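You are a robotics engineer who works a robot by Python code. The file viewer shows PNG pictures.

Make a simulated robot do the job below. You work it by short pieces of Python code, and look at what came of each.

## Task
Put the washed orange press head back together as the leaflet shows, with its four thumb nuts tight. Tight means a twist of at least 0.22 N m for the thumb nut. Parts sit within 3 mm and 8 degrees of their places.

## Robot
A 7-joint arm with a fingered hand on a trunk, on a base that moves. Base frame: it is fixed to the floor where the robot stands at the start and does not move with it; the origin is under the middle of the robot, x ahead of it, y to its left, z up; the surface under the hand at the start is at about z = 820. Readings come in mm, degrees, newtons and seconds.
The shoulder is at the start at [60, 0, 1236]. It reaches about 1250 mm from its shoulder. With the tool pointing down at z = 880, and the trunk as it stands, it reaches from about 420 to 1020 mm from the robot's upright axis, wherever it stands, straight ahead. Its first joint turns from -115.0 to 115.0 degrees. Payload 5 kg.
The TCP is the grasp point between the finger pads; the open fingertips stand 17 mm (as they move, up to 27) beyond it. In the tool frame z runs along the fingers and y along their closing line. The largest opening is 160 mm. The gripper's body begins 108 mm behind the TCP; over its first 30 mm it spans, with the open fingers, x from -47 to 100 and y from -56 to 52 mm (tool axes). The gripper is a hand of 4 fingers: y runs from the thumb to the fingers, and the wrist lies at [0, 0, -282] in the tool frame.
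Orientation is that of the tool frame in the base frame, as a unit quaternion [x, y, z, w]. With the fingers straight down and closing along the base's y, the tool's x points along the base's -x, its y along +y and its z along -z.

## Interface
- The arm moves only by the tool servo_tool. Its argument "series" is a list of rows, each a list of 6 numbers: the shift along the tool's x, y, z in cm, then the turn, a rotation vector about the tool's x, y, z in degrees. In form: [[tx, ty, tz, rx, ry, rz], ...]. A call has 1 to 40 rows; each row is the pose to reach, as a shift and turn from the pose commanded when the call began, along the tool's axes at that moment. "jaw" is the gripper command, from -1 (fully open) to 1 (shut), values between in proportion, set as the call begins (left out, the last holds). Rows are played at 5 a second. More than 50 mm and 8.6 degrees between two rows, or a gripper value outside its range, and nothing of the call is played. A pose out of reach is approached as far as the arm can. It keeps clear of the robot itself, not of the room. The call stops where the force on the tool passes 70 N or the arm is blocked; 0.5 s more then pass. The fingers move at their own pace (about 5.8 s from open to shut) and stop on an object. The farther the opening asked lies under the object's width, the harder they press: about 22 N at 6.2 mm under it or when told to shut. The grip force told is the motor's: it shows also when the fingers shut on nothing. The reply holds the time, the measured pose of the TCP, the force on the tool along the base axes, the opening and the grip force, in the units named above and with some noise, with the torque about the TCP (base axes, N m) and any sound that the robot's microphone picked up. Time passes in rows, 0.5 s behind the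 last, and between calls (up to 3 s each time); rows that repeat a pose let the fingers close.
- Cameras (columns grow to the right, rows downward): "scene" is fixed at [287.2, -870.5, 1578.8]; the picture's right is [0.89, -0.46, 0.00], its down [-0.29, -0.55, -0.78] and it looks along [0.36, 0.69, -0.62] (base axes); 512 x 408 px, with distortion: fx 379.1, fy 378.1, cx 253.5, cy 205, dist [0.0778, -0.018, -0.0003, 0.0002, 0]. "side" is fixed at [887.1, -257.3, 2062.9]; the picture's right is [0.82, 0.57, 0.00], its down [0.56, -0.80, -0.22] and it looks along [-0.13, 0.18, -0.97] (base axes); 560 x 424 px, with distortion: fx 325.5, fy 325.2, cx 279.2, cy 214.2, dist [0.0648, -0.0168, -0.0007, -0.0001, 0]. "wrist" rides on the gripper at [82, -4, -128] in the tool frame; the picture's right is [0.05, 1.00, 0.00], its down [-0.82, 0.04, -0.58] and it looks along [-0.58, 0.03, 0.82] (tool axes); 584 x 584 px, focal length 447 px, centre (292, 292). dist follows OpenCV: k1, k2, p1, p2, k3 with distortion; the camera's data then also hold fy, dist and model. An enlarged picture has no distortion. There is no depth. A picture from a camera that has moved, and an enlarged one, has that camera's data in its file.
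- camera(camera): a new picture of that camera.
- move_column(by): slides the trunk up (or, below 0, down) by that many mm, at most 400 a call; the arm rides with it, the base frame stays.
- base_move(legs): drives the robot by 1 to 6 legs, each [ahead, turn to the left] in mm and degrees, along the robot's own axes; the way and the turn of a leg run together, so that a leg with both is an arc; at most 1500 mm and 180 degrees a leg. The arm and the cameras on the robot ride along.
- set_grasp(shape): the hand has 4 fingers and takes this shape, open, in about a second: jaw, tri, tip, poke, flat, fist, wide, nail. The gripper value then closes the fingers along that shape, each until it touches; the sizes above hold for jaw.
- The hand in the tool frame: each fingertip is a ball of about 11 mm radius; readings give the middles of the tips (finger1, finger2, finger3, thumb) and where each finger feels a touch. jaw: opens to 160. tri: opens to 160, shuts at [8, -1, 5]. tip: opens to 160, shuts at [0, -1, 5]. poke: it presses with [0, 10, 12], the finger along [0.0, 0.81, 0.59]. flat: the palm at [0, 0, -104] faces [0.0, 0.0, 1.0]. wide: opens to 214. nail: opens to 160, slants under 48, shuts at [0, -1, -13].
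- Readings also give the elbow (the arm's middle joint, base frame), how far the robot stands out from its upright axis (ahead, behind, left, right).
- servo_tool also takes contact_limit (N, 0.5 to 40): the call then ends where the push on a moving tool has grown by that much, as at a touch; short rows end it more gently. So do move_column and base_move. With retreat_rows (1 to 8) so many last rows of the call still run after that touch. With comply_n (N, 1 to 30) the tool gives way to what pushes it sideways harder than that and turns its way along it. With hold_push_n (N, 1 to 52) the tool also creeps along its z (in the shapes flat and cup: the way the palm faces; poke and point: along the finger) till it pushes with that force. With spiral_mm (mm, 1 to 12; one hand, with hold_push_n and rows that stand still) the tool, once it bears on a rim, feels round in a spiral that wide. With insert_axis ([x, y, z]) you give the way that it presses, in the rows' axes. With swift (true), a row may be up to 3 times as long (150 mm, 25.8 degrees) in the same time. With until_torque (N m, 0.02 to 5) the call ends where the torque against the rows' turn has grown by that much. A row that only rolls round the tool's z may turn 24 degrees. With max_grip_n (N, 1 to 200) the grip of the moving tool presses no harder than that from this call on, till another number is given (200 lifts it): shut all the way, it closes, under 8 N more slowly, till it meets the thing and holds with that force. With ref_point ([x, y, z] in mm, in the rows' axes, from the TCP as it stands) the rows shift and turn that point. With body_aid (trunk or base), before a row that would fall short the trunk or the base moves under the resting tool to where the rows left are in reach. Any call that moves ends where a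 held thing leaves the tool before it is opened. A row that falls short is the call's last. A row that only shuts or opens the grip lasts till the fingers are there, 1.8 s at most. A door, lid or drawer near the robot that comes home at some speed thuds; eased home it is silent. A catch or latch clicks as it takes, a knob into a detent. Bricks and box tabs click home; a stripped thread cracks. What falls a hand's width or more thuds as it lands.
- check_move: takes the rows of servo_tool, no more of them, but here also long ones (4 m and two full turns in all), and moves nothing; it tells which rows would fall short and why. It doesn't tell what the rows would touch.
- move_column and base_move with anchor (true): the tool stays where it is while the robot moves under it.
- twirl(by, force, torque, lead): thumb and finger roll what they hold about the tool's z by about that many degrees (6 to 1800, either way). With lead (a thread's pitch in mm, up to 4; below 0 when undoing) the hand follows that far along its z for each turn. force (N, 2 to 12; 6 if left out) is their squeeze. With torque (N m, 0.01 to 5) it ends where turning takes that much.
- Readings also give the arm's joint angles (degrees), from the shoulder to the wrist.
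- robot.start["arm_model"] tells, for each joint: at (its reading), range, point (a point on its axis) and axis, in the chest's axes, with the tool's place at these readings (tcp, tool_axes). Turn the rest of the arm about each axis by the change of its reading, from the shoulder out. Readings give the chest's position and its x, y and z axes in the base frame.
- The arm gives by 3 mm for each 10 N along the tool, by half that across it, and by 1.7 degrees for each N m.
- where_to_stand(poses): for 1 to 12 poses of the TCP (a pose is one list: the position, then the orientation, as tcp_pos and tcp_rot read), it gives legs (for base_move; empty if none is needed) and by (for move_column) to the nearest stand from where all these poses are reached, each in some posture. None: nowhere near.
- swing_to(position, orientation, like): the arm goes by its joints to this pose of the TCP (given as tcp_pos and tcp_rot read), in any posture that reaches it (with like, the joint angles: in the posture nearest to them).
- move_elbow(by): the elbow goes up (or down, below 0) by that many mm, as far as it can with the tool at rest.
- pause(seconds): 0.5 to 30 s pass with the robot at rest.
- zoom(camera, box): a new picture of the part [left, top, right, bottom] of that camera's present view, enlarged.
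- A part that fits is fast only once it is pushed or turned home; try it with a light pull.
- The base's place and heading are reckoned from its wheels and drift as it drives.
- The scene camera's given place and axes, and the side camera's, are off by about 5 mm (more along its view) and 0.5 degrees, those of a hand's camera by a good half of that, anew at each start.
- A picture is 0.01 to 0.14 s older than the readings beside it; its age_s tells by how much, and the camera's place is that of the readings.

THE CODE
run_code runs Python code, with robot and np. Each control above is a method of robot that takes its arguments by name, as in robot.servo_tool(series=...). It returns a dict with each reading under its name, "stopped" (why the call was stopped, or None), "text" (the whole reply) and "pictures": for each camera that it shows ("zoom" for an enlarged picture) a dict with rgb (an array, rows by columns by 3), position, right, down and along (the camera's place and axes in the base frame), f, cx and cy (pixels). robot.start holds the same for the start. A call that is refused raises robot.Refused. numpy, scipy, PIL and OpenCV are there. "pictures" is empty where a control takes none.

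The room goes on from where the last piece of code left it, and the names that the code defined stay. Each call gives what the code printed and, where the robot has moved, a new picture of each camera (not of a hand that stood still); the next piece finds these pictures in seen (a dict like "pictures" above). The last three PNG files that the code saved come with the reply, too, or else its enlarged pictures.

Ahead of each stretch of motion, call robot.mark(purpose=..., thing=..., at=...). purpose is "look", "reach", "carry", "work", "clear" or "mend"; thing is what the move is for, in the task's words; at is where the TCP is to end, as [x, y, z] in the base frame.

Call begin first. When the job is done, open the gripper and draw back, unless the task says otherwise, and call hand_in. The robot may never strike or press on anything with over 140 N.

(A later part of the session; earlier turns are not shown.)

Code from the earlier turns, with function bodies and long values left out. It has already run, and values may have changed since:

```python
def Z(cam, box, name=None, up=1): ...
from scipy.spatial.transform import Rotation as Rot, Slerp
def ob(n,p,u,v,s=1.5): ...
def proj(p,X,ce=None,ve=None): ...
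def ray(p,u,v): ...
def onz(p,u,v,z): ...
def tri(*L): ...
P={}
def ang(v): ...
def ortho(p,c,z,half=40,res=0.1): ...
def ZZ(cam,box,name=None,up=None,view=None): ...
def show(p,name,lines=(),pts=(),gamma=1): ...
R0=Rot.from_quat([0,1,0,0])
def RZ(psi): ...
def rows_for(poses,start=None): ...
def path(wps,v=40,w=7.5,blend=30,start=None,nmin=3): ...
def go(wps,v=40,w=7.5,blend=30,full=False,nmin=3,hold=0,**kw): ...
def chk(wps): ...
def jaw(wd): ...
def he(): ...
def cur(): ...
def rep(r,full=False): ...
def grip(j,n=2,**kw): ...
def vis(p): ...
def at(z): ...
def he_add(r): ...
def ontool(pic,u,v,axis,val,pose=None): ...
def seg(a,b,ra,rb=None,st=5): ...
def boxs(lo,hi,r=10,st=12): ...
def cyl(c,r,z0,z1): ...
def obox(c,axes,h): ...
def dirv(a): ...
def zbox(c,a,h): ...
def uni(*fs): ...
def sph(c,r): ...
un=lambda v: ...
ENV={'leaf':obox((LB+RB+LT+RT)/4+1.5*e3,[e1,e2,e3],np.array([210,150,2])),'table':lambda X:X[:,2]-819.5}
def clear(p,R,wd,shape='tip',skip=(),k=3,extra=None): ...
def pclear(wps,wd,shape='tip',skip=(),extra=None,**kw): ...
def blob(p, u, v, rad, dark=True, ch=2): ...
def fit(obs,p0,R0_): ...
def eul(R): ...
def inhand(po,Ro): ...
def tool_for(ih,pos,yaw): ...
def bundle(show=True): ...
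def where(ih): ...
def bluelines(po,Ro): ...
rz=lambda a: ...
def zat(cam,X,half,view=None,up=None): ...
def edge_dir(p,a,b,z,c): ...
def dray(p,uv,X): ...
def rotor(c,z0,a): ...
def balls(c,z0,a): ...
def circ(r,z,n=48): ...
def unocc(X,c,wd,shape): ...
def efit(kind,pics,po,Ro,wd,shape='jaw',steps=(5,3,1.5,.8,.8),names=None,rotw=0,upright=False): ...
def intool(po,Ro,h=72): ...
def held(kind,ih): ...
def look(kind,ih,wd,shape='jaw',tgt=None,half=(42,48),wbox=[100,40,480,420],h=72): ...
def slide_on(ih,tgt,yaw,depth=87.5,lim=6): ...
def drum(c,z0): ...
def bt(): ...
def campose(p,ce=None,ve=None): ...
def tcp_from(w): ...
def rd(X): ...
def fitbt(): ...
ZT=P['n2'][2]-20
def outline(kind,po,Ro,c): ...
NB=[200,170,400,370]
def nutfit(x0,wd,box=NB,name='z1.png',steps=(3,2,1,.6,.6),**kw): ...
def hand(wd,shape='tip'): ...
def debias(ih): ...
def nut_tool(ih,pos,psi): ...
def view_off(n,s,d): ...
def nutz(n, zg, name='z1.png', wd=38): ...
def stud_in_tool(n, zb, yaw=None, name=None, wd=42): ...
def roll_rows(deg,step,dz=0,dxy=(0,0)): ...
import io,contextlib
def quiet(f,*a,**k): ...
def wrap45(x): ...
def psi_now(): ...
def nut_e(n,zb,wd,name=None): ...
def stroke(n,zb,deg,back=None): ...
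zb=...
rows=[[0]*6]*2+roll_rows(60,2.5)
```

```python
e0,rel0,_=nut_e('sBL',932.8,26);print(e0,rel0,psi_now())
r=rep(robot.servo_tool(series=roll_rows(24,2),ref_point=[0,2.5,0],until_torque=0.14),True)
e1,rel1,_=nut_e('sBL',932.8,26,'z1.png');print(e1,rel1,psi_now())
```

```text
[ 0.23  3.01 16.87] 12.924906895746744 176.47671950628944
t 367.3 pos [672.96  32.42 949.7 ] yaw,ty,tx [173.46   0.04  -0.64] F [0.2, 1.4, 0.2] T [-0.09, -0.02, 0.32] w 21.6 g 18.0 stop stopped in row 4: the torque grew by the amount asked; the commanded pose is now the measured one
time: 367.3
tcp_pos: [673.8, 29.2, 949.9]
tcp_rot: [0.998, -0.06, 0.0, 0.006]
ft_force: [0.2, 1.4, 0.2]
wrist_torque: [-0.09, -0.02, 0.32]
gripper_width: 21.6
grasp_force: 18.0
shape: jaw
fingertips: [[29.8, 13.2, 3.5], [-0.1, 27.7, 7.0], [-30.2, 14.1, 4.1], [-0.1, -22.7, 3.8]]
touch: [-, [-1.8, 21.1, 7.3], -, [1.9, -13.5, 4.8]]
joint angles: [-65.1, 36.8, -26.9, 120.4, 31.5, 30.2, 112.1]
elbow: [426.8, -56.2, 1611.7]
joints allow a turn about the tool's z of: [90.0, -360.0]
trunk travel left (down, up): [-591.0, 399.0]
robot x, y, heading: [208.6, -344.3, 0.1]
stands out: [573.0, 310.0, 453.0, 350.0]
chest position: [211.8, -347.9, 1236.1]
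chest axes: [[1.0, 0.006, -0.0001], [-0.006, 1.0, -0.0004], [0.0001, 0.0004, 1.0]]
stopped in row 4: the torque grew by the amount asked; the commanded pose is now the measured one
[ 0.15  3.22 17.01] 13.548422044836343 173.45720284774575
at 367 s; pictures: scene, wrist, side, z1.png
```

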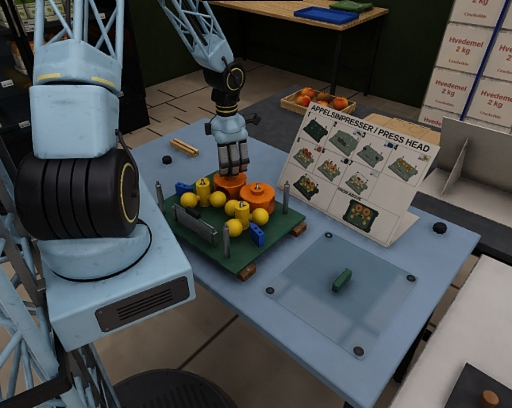

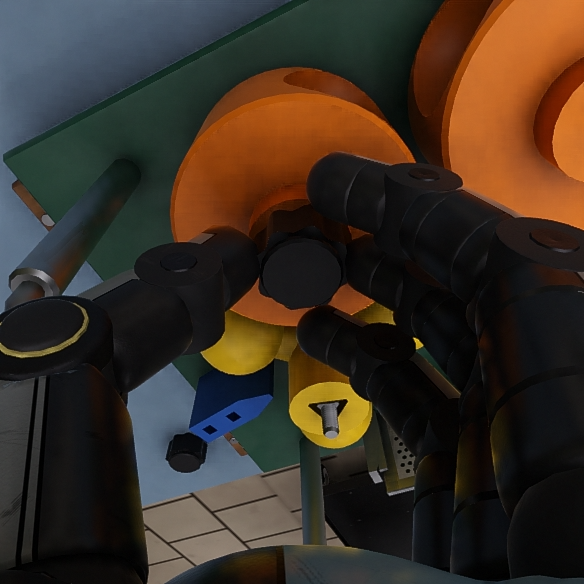

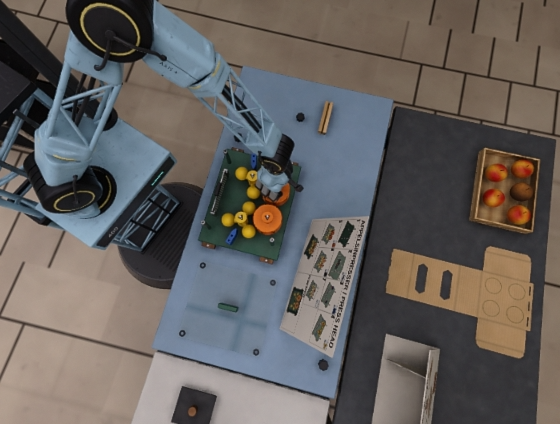

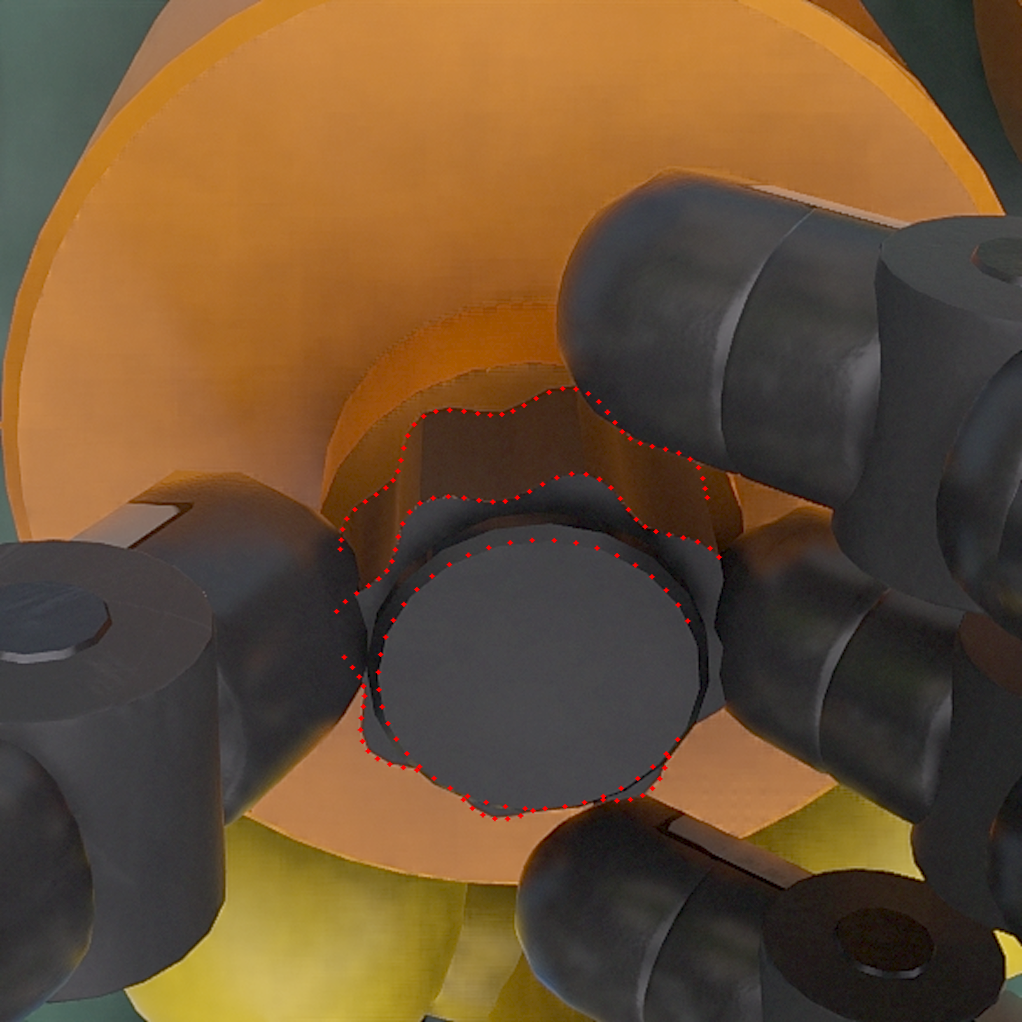

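```python
p,R=cur()
n1=P['n1'].copy()
ENV['nutBL']=(lambda X,c=P['sBL'].copy(): np.maximum(np.hypot(X[:,0]-c[0],X[:,1]-c[1])-17.8,X[:,2]-953))
psi=-60
hov=np.r_[n1[:2],ZT+55]-RZ(psi).apply([0,1,0])
wps=[(p+[0,0,45],RZ(-184)),(p+[-15,40,85],RZ(-165)),(np.r_[hov[:2]+[15,-60],1010],RZ(-90)),(hov+[0,0,50],RZ(psi-6)),(hov,RZ(psi))]
c=pclear(wps,45,'jaw',skip=('nutBL','sBL','drumL'))
po=path(wps);print(len(po),robot.check_move(series=rows_for(po))['text'])
if c>15:
    robot.mark(purpose='clear',thing='thumb nut on the left drum',at=rd(p))
    grip(jaw(45),1,max_grip_n=20)
    robot.mark(purpose='reach',thing='second thumb nut',at=rd(np.r_[n1[:2],ZT+19]))
    r=go(wps)
    a=stud_in_tool('n1',ZT,name='z1.png',wd=45);intool(*a,20);print(r['joint angles'])
```

```text
clear [('postBL', (16.8, [0.0, -49.0, -34.0], [673.0, 32.0, 957.0])), ('n1', (21.4, [0.0, 32.0, 6.0], [563.0, 364.0, 876.0])), ('drumR', (28.0, [30.0, 32.0, 6.0], [673.0, 32.0, 957.0]))]
22 every row is in reach
fingertips at the last pose, as now bent (base frame): [[565.0, 392.0, 874.0], [593.0, 373.0, 871.0], [595.0, 340.0, 874.0], [548.0, 349.0, 874.0]]
t 368.8 pos [673.34  32.76 950.32] yaw,ty,tx [172.82   0.12  -0.55] F [0.08, 0.7, 0.54] T [0.04, 0.02, 0.02] w 45.0 g 0.1 stop None
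t 374.0 pos [564.44 363.78 876.91] yaw,ty,tx [-59.71  -0.14  -0.34] F [0.0, -0.4, 0.2] T [0.02, 0.04, -0.01] w 44.9 g 0.1 stop None
efit n [186] med mm 0.09 pos [564.   364.43 822.03] eul [19.59  0.06  0.06]
top in tool [ 0.97 -0.01 34.87] axis [-0.44 -0.03]
[-66.1, 55.6, 1.5, 84.3, -2.2, 40.4, 38.9]
at 374 s; pictures: scene, wrist, side, z1.png
```

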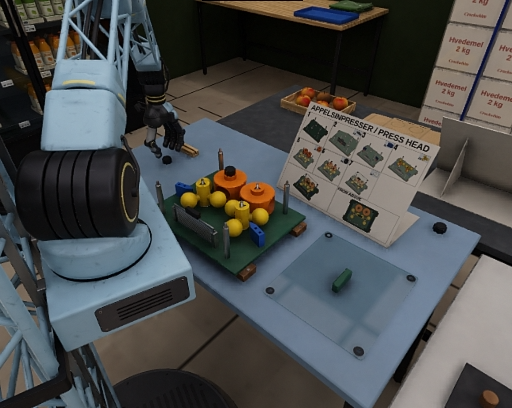

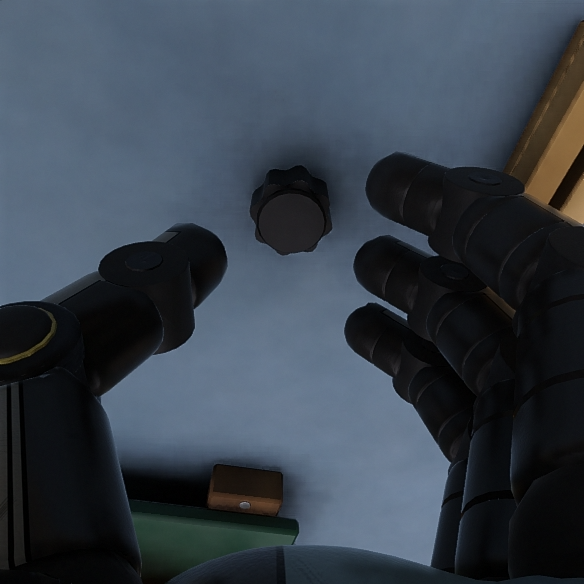

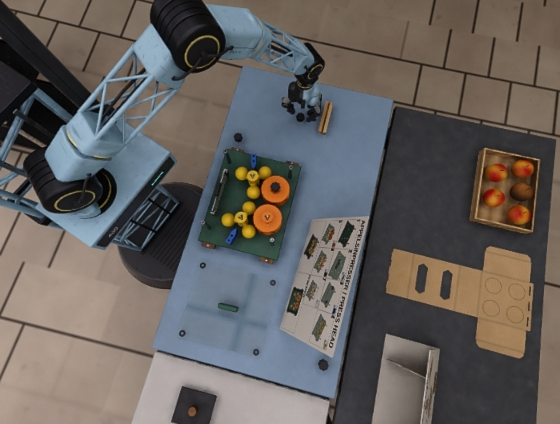

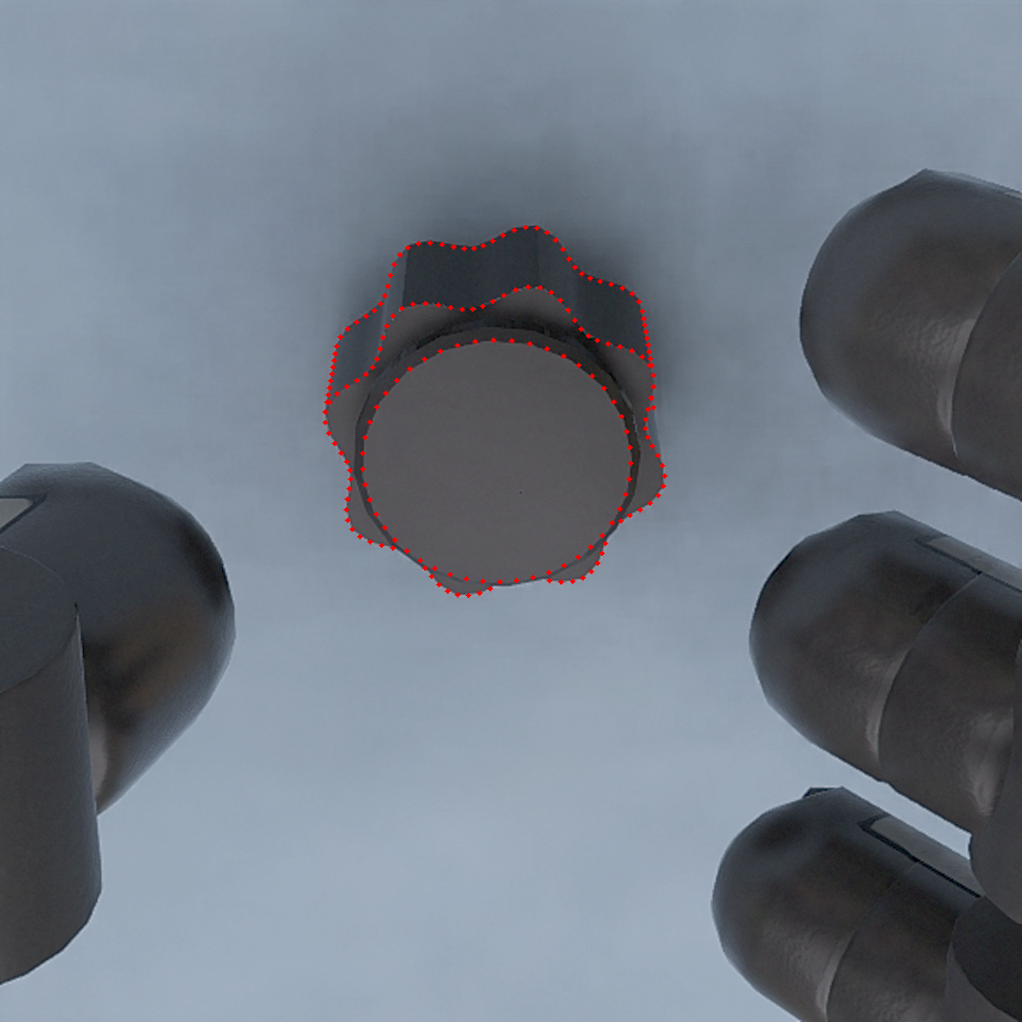

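```python
def nutfitj(x0,wd=30,name='z1.png',steps=(3,2,1,.6,.6),**kw):
    w=ZZ('wrist',NB,view=50,up=1.75);a=efit('nut',[w],*x0,wd,'jaw',steps=steps,**kw);c=campose(w)[0];X,T,ok=outline('nut',*a,c)
    if name: show(w,name,pts=X[ok&unocc(X,c,wd,'jaw')],gamma=.55)
    intool(*a,20);return a
psi=-48
tg=np.r_[a[0][:2],a[0][2]+18.7]-RZ(psi).apply([0,-.3,0])
r=go([(tg,RZ(psi))],v=14,w=5,nmin=5)
a=stud_in_tool('n1',ZT,wd=45);intool(*a,20)
p,R=cur();e=R.inv().apply(a[0]-p);print(e)
if abs(e[0])<1.0 and abs(e[1])<2.5 and 17<e[2]<21:
    r=grip(jaw(24),3,max_grip_n=6);print(r['fingertips'],r.get('touch'))
    a=nutfitj(a)
```

```text
t 375.6 pos [563.12 363.98 840.1 ] yaw,ty,tx [-48.36  -0.01   0.31] F [-0.3, 0.7, 0.1] T [-0.03, 0.02, 0.01] w 44.9 g 0.1 stop None
efit n [182] med mm 0.1 pos [562.69 363.97 821.29] eul [19.55  0.06  0.08]
top in tool [ 0.25 -0.33 -1.18] axis [0.12 0.2 ]
[ 0.2  -0.4  18.82]
t 377.2 pos [563.16 364.34 839.71] yaw,ty,tx [-48.4  -0.    0.3] F [-0.02, -0.02, 0.02] T [0.0, 0.02, 0.02] w 29.4 g 5.9 stop None
   touch [None, [-0.8, 17.4, 5.8], None, [-0.3, -15.0, 3.8]]
[[30.3, 22.5, 6.3], [-0.1, 25.7, 6.1], [-30.4, 21.9, 5.7], [-0.2, -26.4, 3.2]] [None, [-0.8, 17.4, 5.8], None, [-0.3, -15.0, 3.8]]
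efit n [161] med mm 0.08 pos [563.22 364.94 822.41] eul [19.47  2.82 -1.01]
top in tool [ 0.03  1.42 -2.67] axis [-0.9   2.98]
at 377 s; pictures: scene, wrist, side, z1.png
```

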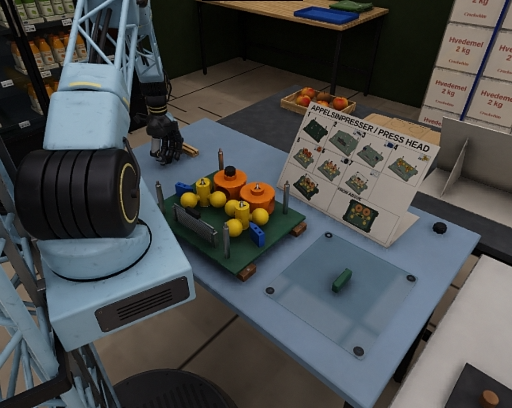

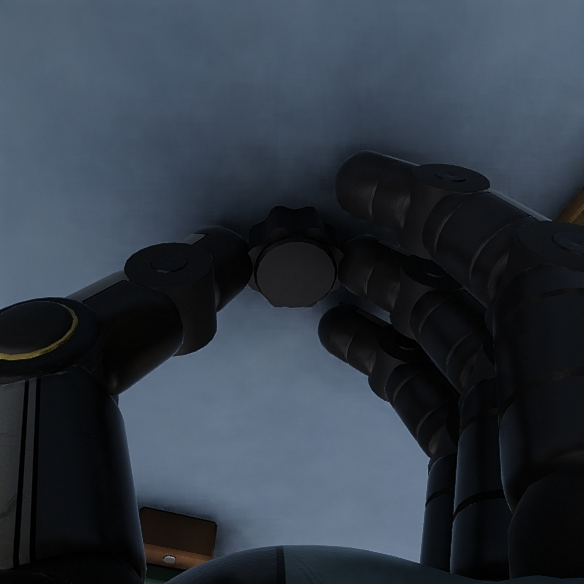

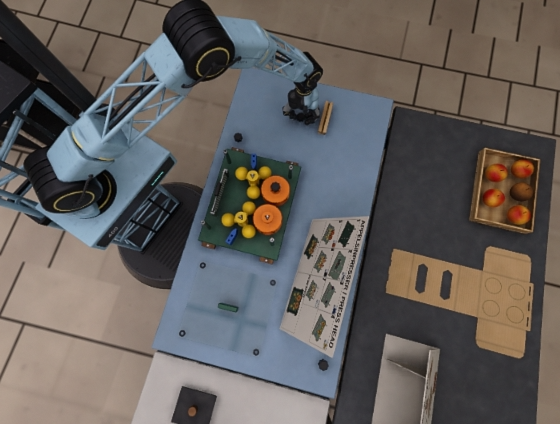

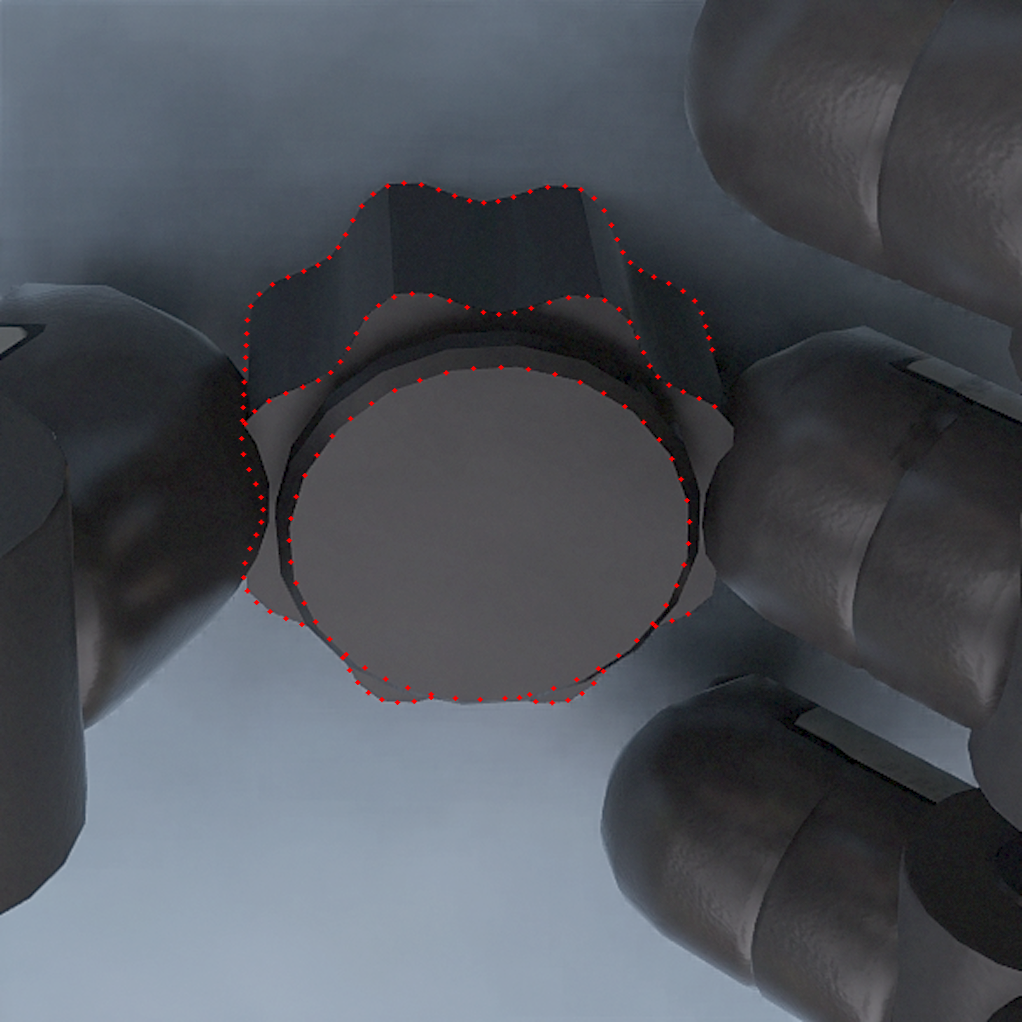

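```python
del ENV['n1']
ih=inhand(*a)
n='sBR';psi=60
tp,tR=nut_tool(ih,P[n]+[0,0,12],psi)
p,R=cur()
wps=[(p+[0,0,60],RZ(-42)),(np.r_[p[0]+15,p[1]-90,1030],RZ(-10)),(np.r_[tp[0]-15,tp[1]+50,1040],RZ(48)),(tp+[0,0,35],tR),(tp,tR)]
c=pclear(wps,30,'jaw',skip=('table',n),extra=np.array([[0,0,8,20.]]))
po=path(wps);print(len(po),robot.check_move(series=rows_for(po))['text'])
print([ (s,clear(np.r_[P[n][:2],950.5],RZ(s),42,'jaw',skip=(n,'drumR'),k=1)[0][:2]) for s in range(-180,181,20)])
if c>10:
    robot.mark(purpose='carry',thing='second thumb nut to the right drum stud',at=rd(tp-[0,0,20]))
    r=go(wps)
    a=nutfitj(where(ih));print(r['joint angles'],r.get('touch'))
    s=zat('scene',P[n],45);d=zat('side',P[n],47)
    print(view_off(n,s,d));show(s,'z2.png',gamma=.6)
```

```text
clear [('drumR', (16.5, [0.0, 0.0, 8.0], [714.0, -76.0, 977.0])), ('rack', (27.3, [-30.0, 41.0, -13.0], [563.0, 364.0, 847.0])), ('nutBL', (31.6, [-30.0, 41.0, -13.0], [714.0, -76.0, 977.0]))]
20 every row is in reach
fingertips at the last pose, as now bent (base frame): [[680.0, -96.0, 972.0], [692.0, -68.0, 973.0], [710.0, -44.0, 973.0], [737.0, -94.0, 973.0]]
[(-180, (14.1, 'postBR')), (-160, (10.0, 'postBR')), (-140, (17.6, 'postBR')), (-120, (15.2, 'postBR')), (-100, (9.6, 'postBR')), (-80, (20.9, 'postBR')), (-60, (28.0, 'drumL')), (-40, (21.4, 'drumL')), (-20, (19.9, 'drumL')), (0, (22.4, 'nutBL')), (20, (26.9, 'nutBL')), (40, (18.4, 'postBR')), (60, (19.9, 'drumL')), (80, (21.2, 'drumL')), (100, (24.1, 'rotR')), (120, (30.3, 'rotR')), (140, (27.8, 'rotR')), (160, (22.3, 'rotR')), (180, (14.1, 'postBR'))]
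t 381.7 pos [714.64 -75.29 976.49] yaw,ty,tx [60.24  2.21  2.12] F [0.1, 0.8, -0.9] T [-0.01, 0.02, -0.03] w 26.2 g 6.4 stop None
   touch [None, [0.0, 16.0, 6.0], None, [-0.1, -14.9, 4.1]]
efit n [152] med mm 0.09 pos [713.62 -74.82 958.49] eul [128.12   1.42   0.55]
top in tool [-0.01  0.69 -1.97] axis [-0.97  1.46]
[-3.1, 32.6, 30.7, 125.0, -27.1, 29.7, -95.9] [None, [0.0, 16.0, 6.0], None, [-0.1, -14.9, 4.1]]
efit n [187, 43] med mm 0.14 pos [712.28 -75.72 860.81] eul [65.7  -0.02 -0.01]
efit n [140] med mm 0.09 pos [711.95 -75.48 860.82] eul [65.7  -0.01  0.04]
[ 0.31 -0.18 -0.01]
at 382 s; pictures: scene, wrist, side, z1.png, z2.png
```

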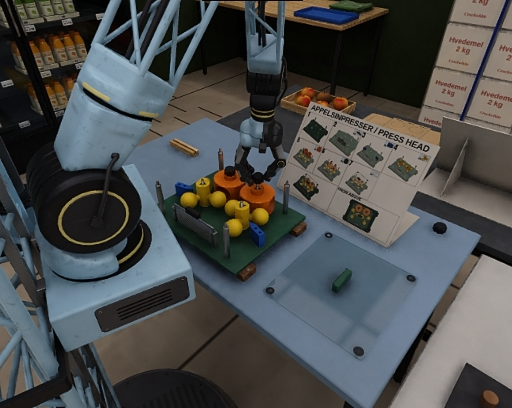

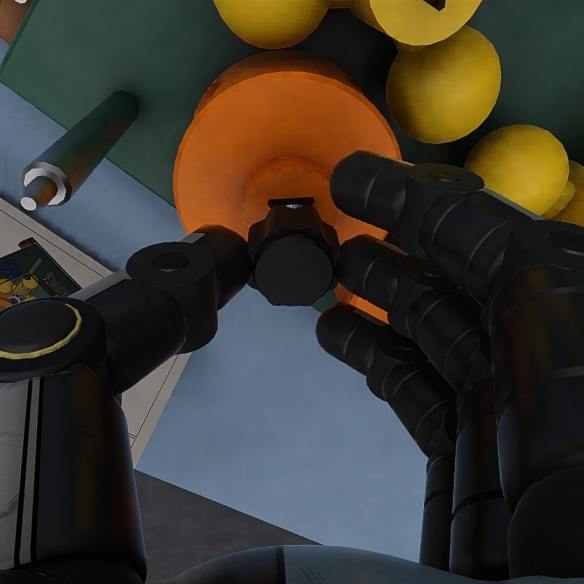

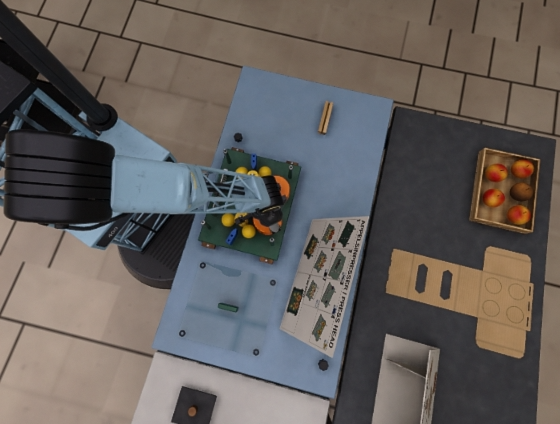

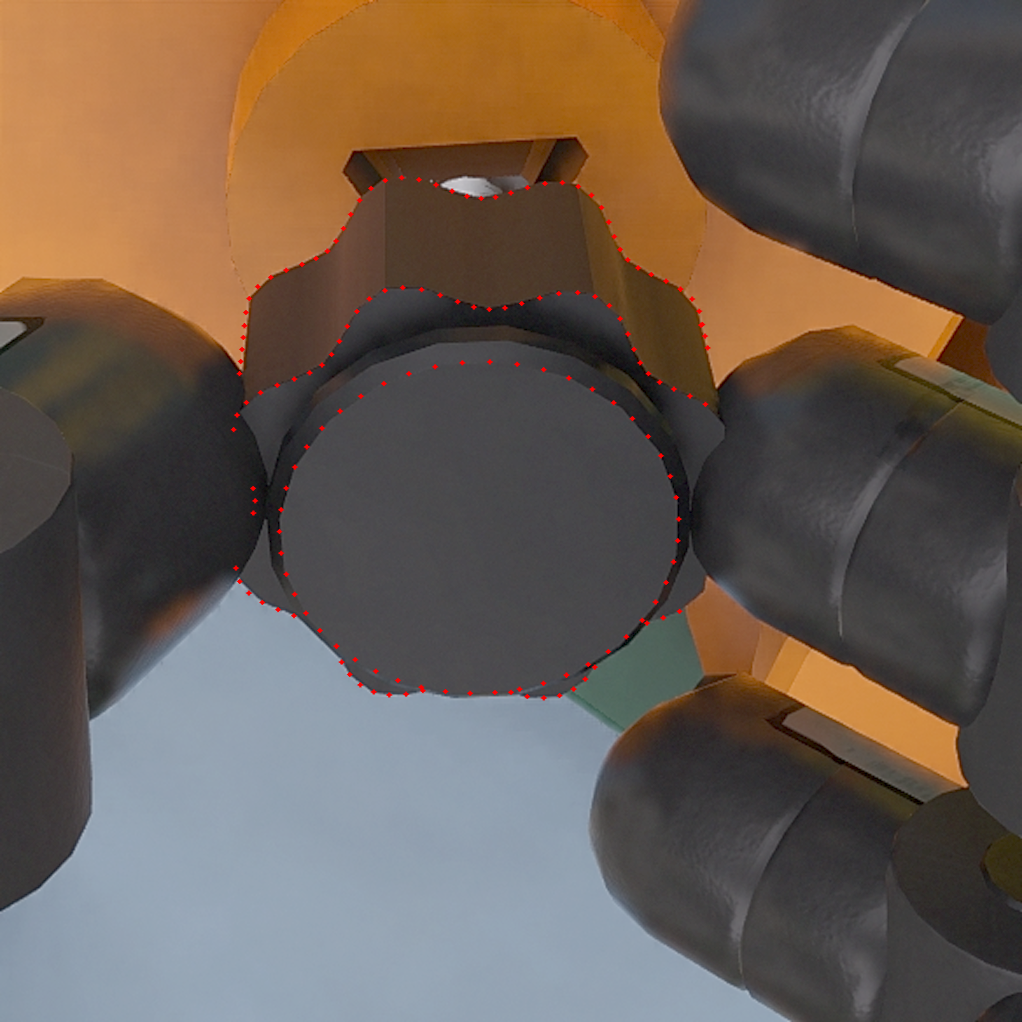

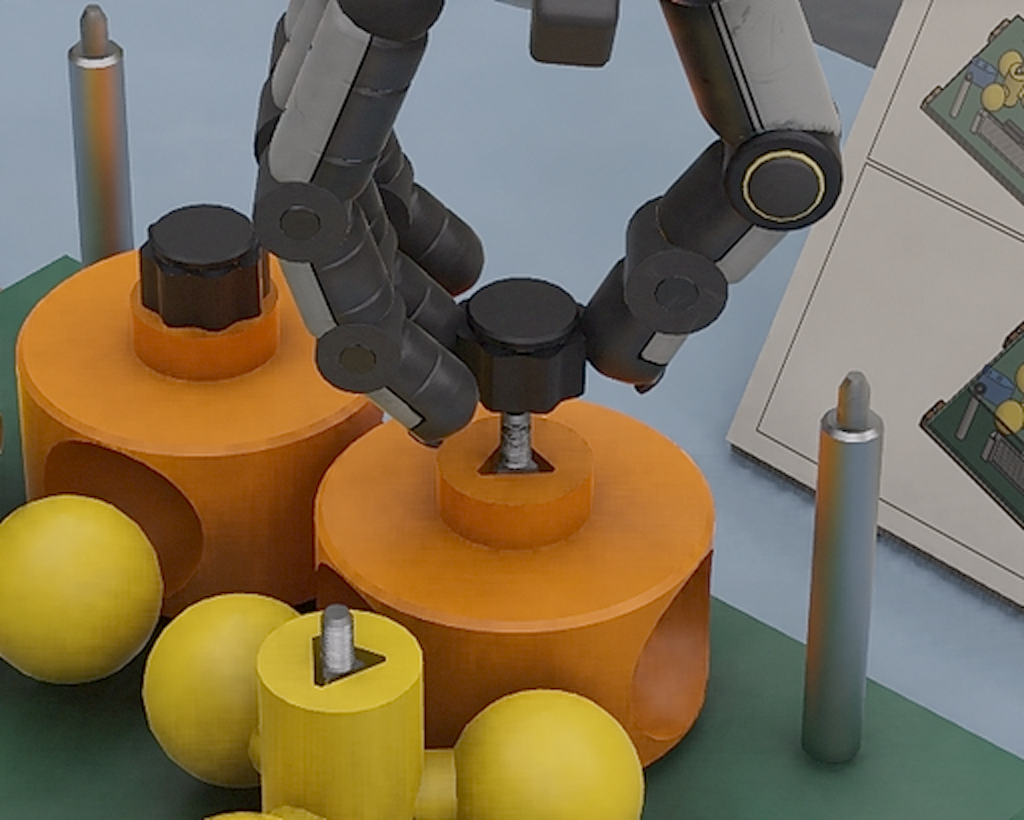

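```python
b=efit('nut',[s],a[0]+[.3,-.2,0],a[1],30,'jaw',steps=(1.5,.8,.8),rotw=30,names=['z2.png'])
off=np.array([.31,-.18,0])
ih=debias(inhand(*a))
tp,tR=nut_tool(ih,P[n]-off+[0,0,2.5],60)
print(tp,eul(tR*R0.inv()))
r=go([(tp,tR)],v=4,nmin=3)
a=nutfitj(where(ih),name=None);ih=debias(inhand(*a));e=where(ih)[0]+off-P[n];print('err',e)
if np.linalg.norm(e[:2])<0.8:
    p,R=cur()
    r=go([(p-[0,0,e[2]+10.5],R)],v=1.2,contact_limit=2)
    a=nutfitj(where(ih));print(a[0]+off-P[n])
s=zat('scene',P[n],45);show(s,'z2.png',gamma=.6)
```

```text
efit n [137] med mm 0.16 pos [708.97 -83.97 965.52] eul [128.07   1.63   0.98]
[712.78 -75.04 968.54] [59.99  1.28  0.71]
t 383.1 pos [713.05 -73.86 968.03] yaw,ty,tx [60.24  1.36  1.11] F [0.0, 0.0, -0.3] T [0.01, 0.0, 0.02] w 26.2 g 6.1 stop None
   touch [None, [0.4, 17.8, 5.9], None, [0.1, -15.0, 3.5]]
efit n [153] med mm 0.08 pos [712.26 -73.74 950.03] eul [128.02   0.6   -0.48]
top in tool [ 0.03  0.71 -1.98] axis [-1.01  1.45]
err [0.2  1.27 2.  ]
at 383 s; pictures: scene, wrist, side, z2.png
```

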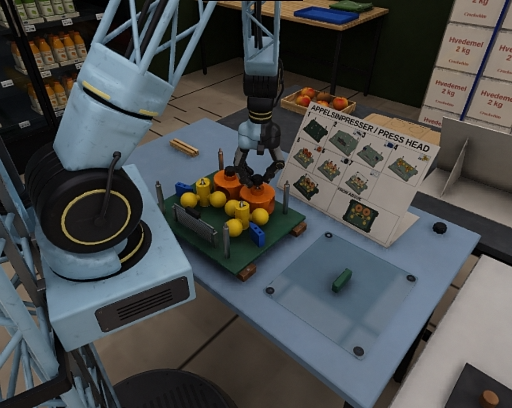

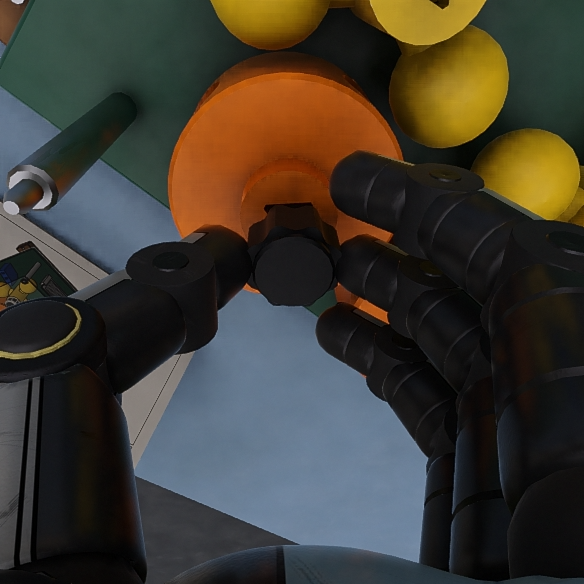

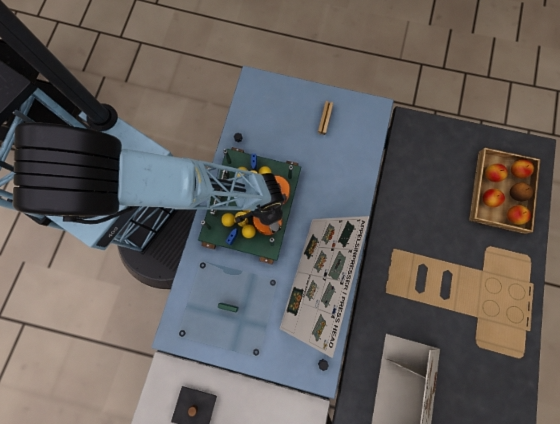

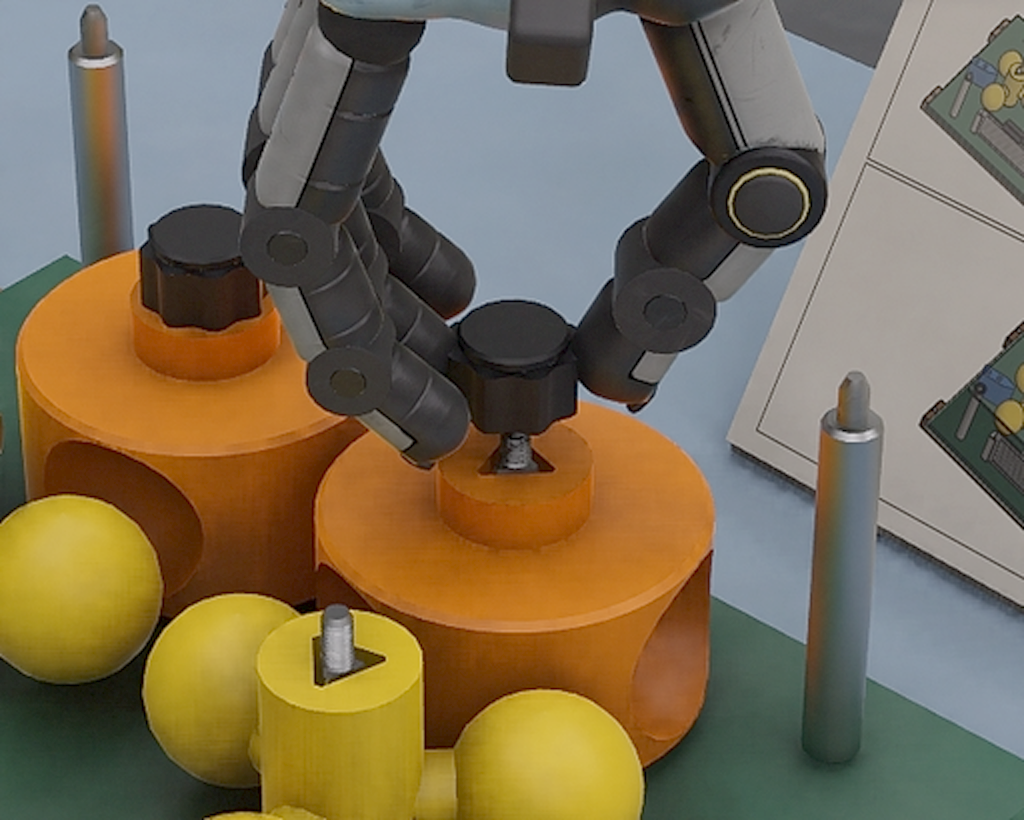

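```python
p,R=cur()
q=p-np.r_[e[:2],0]-[0,.1,0]
r=go([(q-[0,0,.8],R),(q-[0,0,e[2]+10.5],R)],v=1.2,blend=.5,contact_limit=2)
a=nutfitj(where(ih));print(a[0]+off-P[n]);print(r['text'][-700:])
s=zat('scene',P[n],45);show(s,'z2.png',gamma=.6)
```

```text
t 386.6 pos [713.38 -75.34 956.94] yaw,ty,tx [60.3   1.31  1.1 ] F [-0.2, -1.5, 0.6] T [0.0, 0.01, 0.01] w 26.1 g 6.3 stop stopped in row 15: the force on the tool changed by as much as was asked; the commanded pose now lies on the row's line, as far along as the tool got
   touch [None, [-0.9, 16.5, 6.2], None, [0.3, -14.8, 3.9]]
   stopped in row 15 the force on the tool changed by as much as was asked; the commanded pose now lies on the row's line, as far along as the tool got
efit n [156] med mm 0.09 pos [712.48 -75.44 939.05] eul [128.13   0.37  -1.  ]
top in tool [ 0.15  0.85 -2.08] axis [-1.36  1.85]
[ 0.34 -0.58 -8.98]
3
shape: jaw
fingertips: [[30.0, 20.6, 6.1], [0.3, 24.6, 7.3], [-30.4, 21.9, 5.7], [0.1, -25.5, 4.2]]
touch: [-, [-0.9, 16.5, 6.2], -, [0.3, -14.8, 3.9]]
joint angles: [-6.6, 34.0, 27.5, 125.4, -29.9, 27.5, -92.5]
elbow: [574.5, -292.4, 1631.1]
joints allow a turn about the tool's z of: [350.0, -110.0]
trunk travel left (down, up): [-592.0, 398.0]
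robot x, y, heading: [208.6, -344.3, 0.1]
stands out: [581.0, 310.0, 350.0, 350.0]
chest position: [212.4, -347.4, 1236.8]
chest axes: [[1.0, 0.0059, 0.0], [-0.0059, 1.0, -0.0001], [0.0, 0.0001, 1.0]]
stopped in row 15: the force on the tool changed by as much as was asked; the commanded pose now lies on the row's line, as far along as the tool got
at 387 s; pictures: scene, wrist, side, z1.png, z2.png
```

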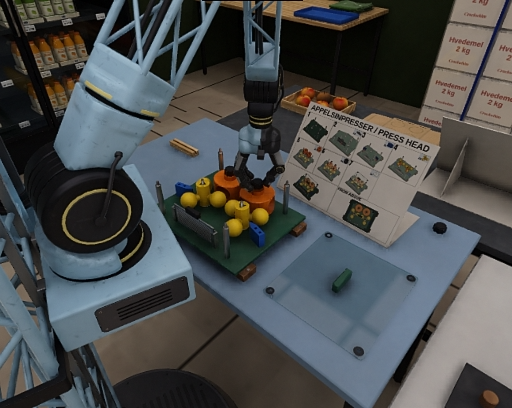

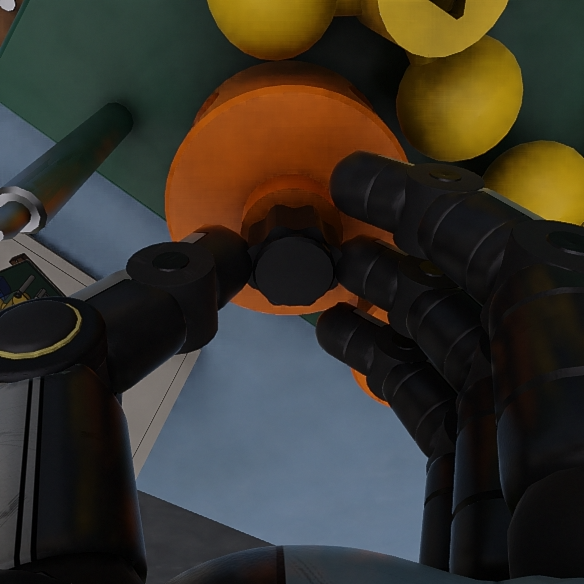

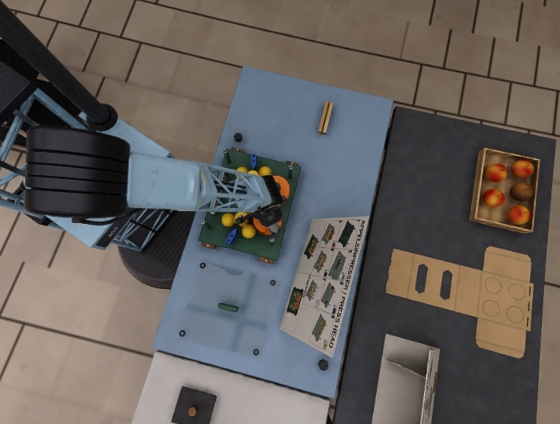

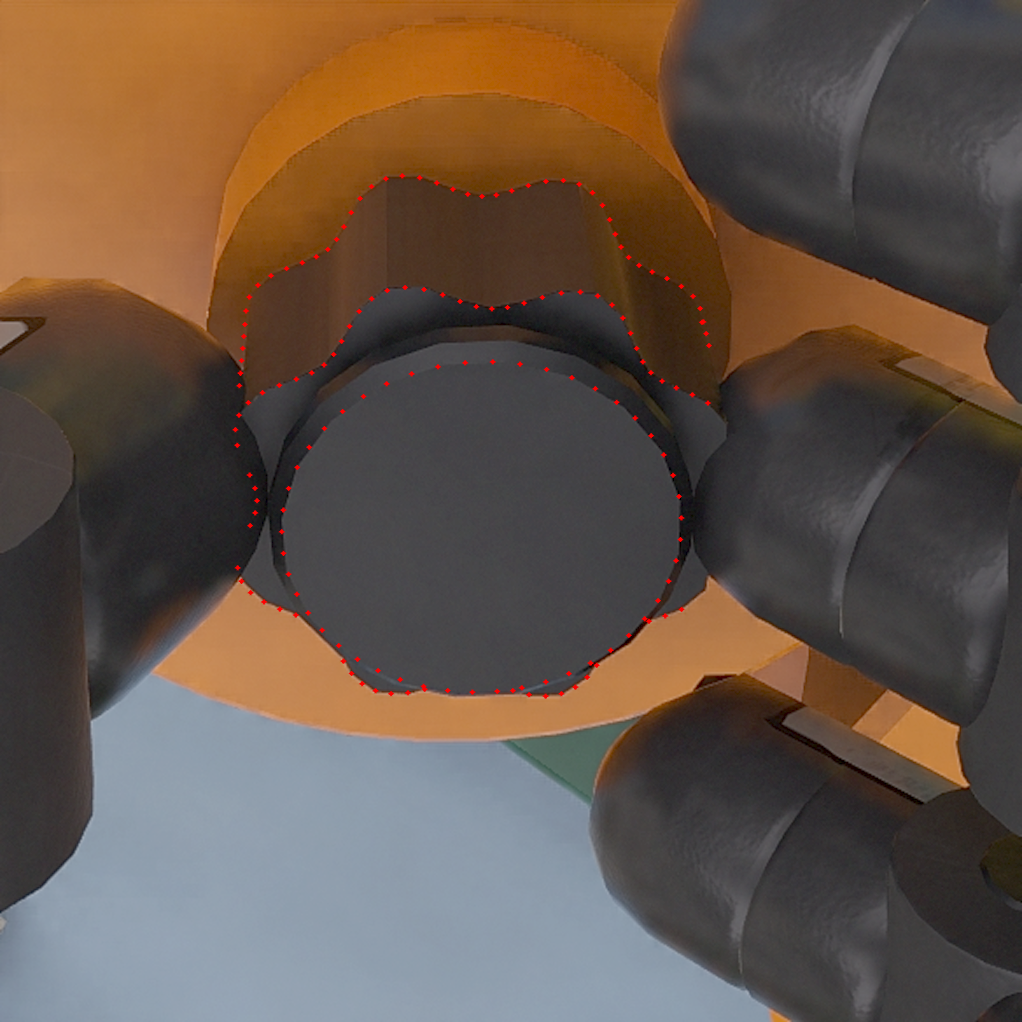

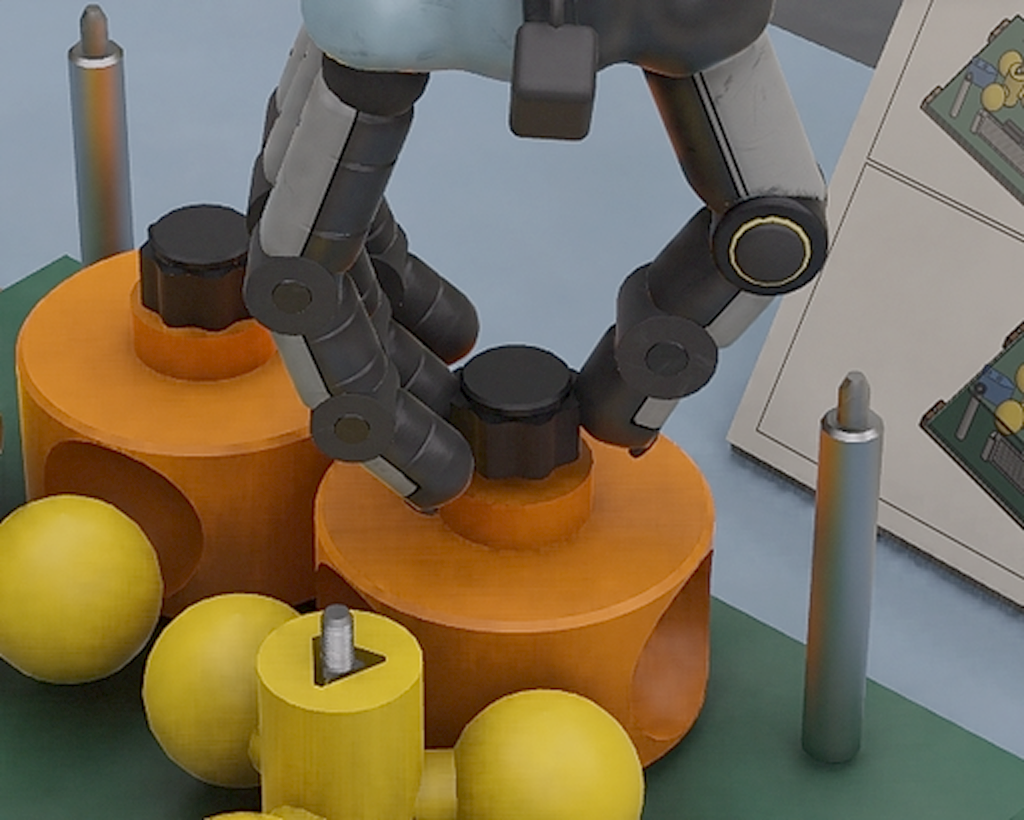

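```python
def spin(deg,step,c_tool,c_end=None,dz=0,upright=False,**kw):
    # turn about the vertical through the point c_tool (tool frame); positive deg = clockwise from above
    p,R=cur();c0=p+R.apply(c_tool);c1=c0.copy() if c_end is None else np.r_[c_end[:2],c0[2]];c1[2]-=dz
    ps0=psi_now();T=(RZ(ps0).inv()*R).as_rotvec()
    m=int(np.ceil(abs(deg)/step+2));vel=np.minimum(1,np.minimum(np.arange(m)+.7,m-np.arange(m)-.5)/2.2);u=np.cumsum(vel)/vel.sum()
    po=[]
    for t in u:
        Rn=RZ(ps0-deg*t)*Rot.from_rotvec(T*((1-t) if upright else 1));po.append((c0+(c1-c0)*t-Rn.apply(c_tool),Rn))
    rows=rows_for(po)
    for row,t in zip(rows,u):
        v=np.array(row[3:]);nv=np.linalg.norm(v)
        if abs(deg*t)>170 and v[2]*deg<0: row[3:]=[float(x) for x in v/nv*(nv-360)]
    return rep(robot.servo_tool(series=rows,**kw))
def stroke2(n,zb,deg,back=None):
    if back:
        e,rel,z_=nut_e(n,zb,30);p,R=cur();c=p+R.apply(e)
        quiet(grip,jaw(42),1,max_grip_n=20)
        p,R=cur();zt_=max(zb+17,950.8)
        r=spin(-back,21,[0,.6,8],c,(p[2]-zt_)*.8,True)
        if r['stopped'] or 'touch' in r: return r,zb,'back'
        e,rel,z_=nut_e(n,zb,42);print(' open e',e,round(rel,1),round(z_,1))
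        if np.abs(e[:2]-[0,1]).max()>3.5: return r,zb,'off'
        c=np.where(np.abs(e[:2]-[0,.6])>.7,(e[:2]-[0,.6])*.08,0)
        r=rep(robot.servo_tool(series=[[float(c[0]),float(c[1]),0,0,0,0]]*(3 if c.any() else 1),jaw=jaw(25),max_grip_n=7))
    e,rel0,z_=nut_e(n,zb,30)
    dz=1.25*deg/360 if cur()[0][2]>951.2 else 0
    r=spin(deg,16,[0,float(np.clip(e[1],0,1.5)),8],None,dz,until_torque=0.14)
    zb-=1.25*deg/360;e,rel,z_=nut_e(n,max(zb,932.3),30,'z1.png');print(' end e',e,'slip',round(wrap45(rel-rel0),1),'z',round(z_,1),r['joint angles'])
    if r['stopped'] or abs(wrap45(rel-rel0))>9 or r['wrist_torque'][2]>0.13: return r,zb,'seated?'
    return r,zb,None
robot.mark(purpose='work',thing='second thumb nut: screw down',at=rd(np.r_[P[n][:2],951]))
zb=939.0
r,zb,why=stroke2(n,zb,225);print(zb,why)
if not why: r,zb,why=stroke2(n,zb,270,270);print(zb,why)
```

```text
t 390.5 pos [711.56 -75.05 956.45] yaw,ty,tx [-165.01   -0.17   -1.8 ] F [-3.6, 1.8, 0.2] T [0.05, 0.03, 0.01] w 26.2 g 6.1 stop None
   touch [None, [0.3, 16.1, 5.6], None, [1.1, -15.6, 4.7]]
 end e [ 0.27 -0.44 18.28] slip 2.6 z 938.2 [-59.4, 35.6, -32.9, 125.2, 36.0, 29.4, 74.8]
938.21875 None
t 395.2 pos [712.62 -75.36 956.2 ] yaw,ty,tx [105.26  -0.11  -0.21] F [-0.9, -0.6, 0.3] T [0.03, -0.01, 0.02] w 42.3 g 0.0 stop None
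 open e [-0.26  0.32 18.46] 2.8 937.7
t 396.5 pos [713.83 -75.59 955.91] yaw,ty,tx [104.84   0.05  -0.18] F [0.02, 0.23, 0.11] T [-0.02, 0.03, -0.03] w 28.5 g 7.2 stop None
   touch [None, [0.1, 18.0, 5.6], None, [0.9, -15.5, 4.2]]
t 400.8 pos [713.07 -75.52 954.3 ] yaw,ty,tx [-165.11   -0.01    0.06] F [-0.1, 1.3, 2.4] T [-0.03, 0.0, -0.02] w 25.2 g 5.0 stop None
   touch [None, [-1.2, 17.2, 7.0], None, [1.1, -16.2, 4.1]]
 end e [ 0.24  0.65 18.23] slip 2.0 z 936.1 [-56.0, 34.6, -29.7, 125.8, 36.7, 28.1, 73.4]
937.28125 None
at 401 s; pictures: scene, wrist, side, z1.png
```

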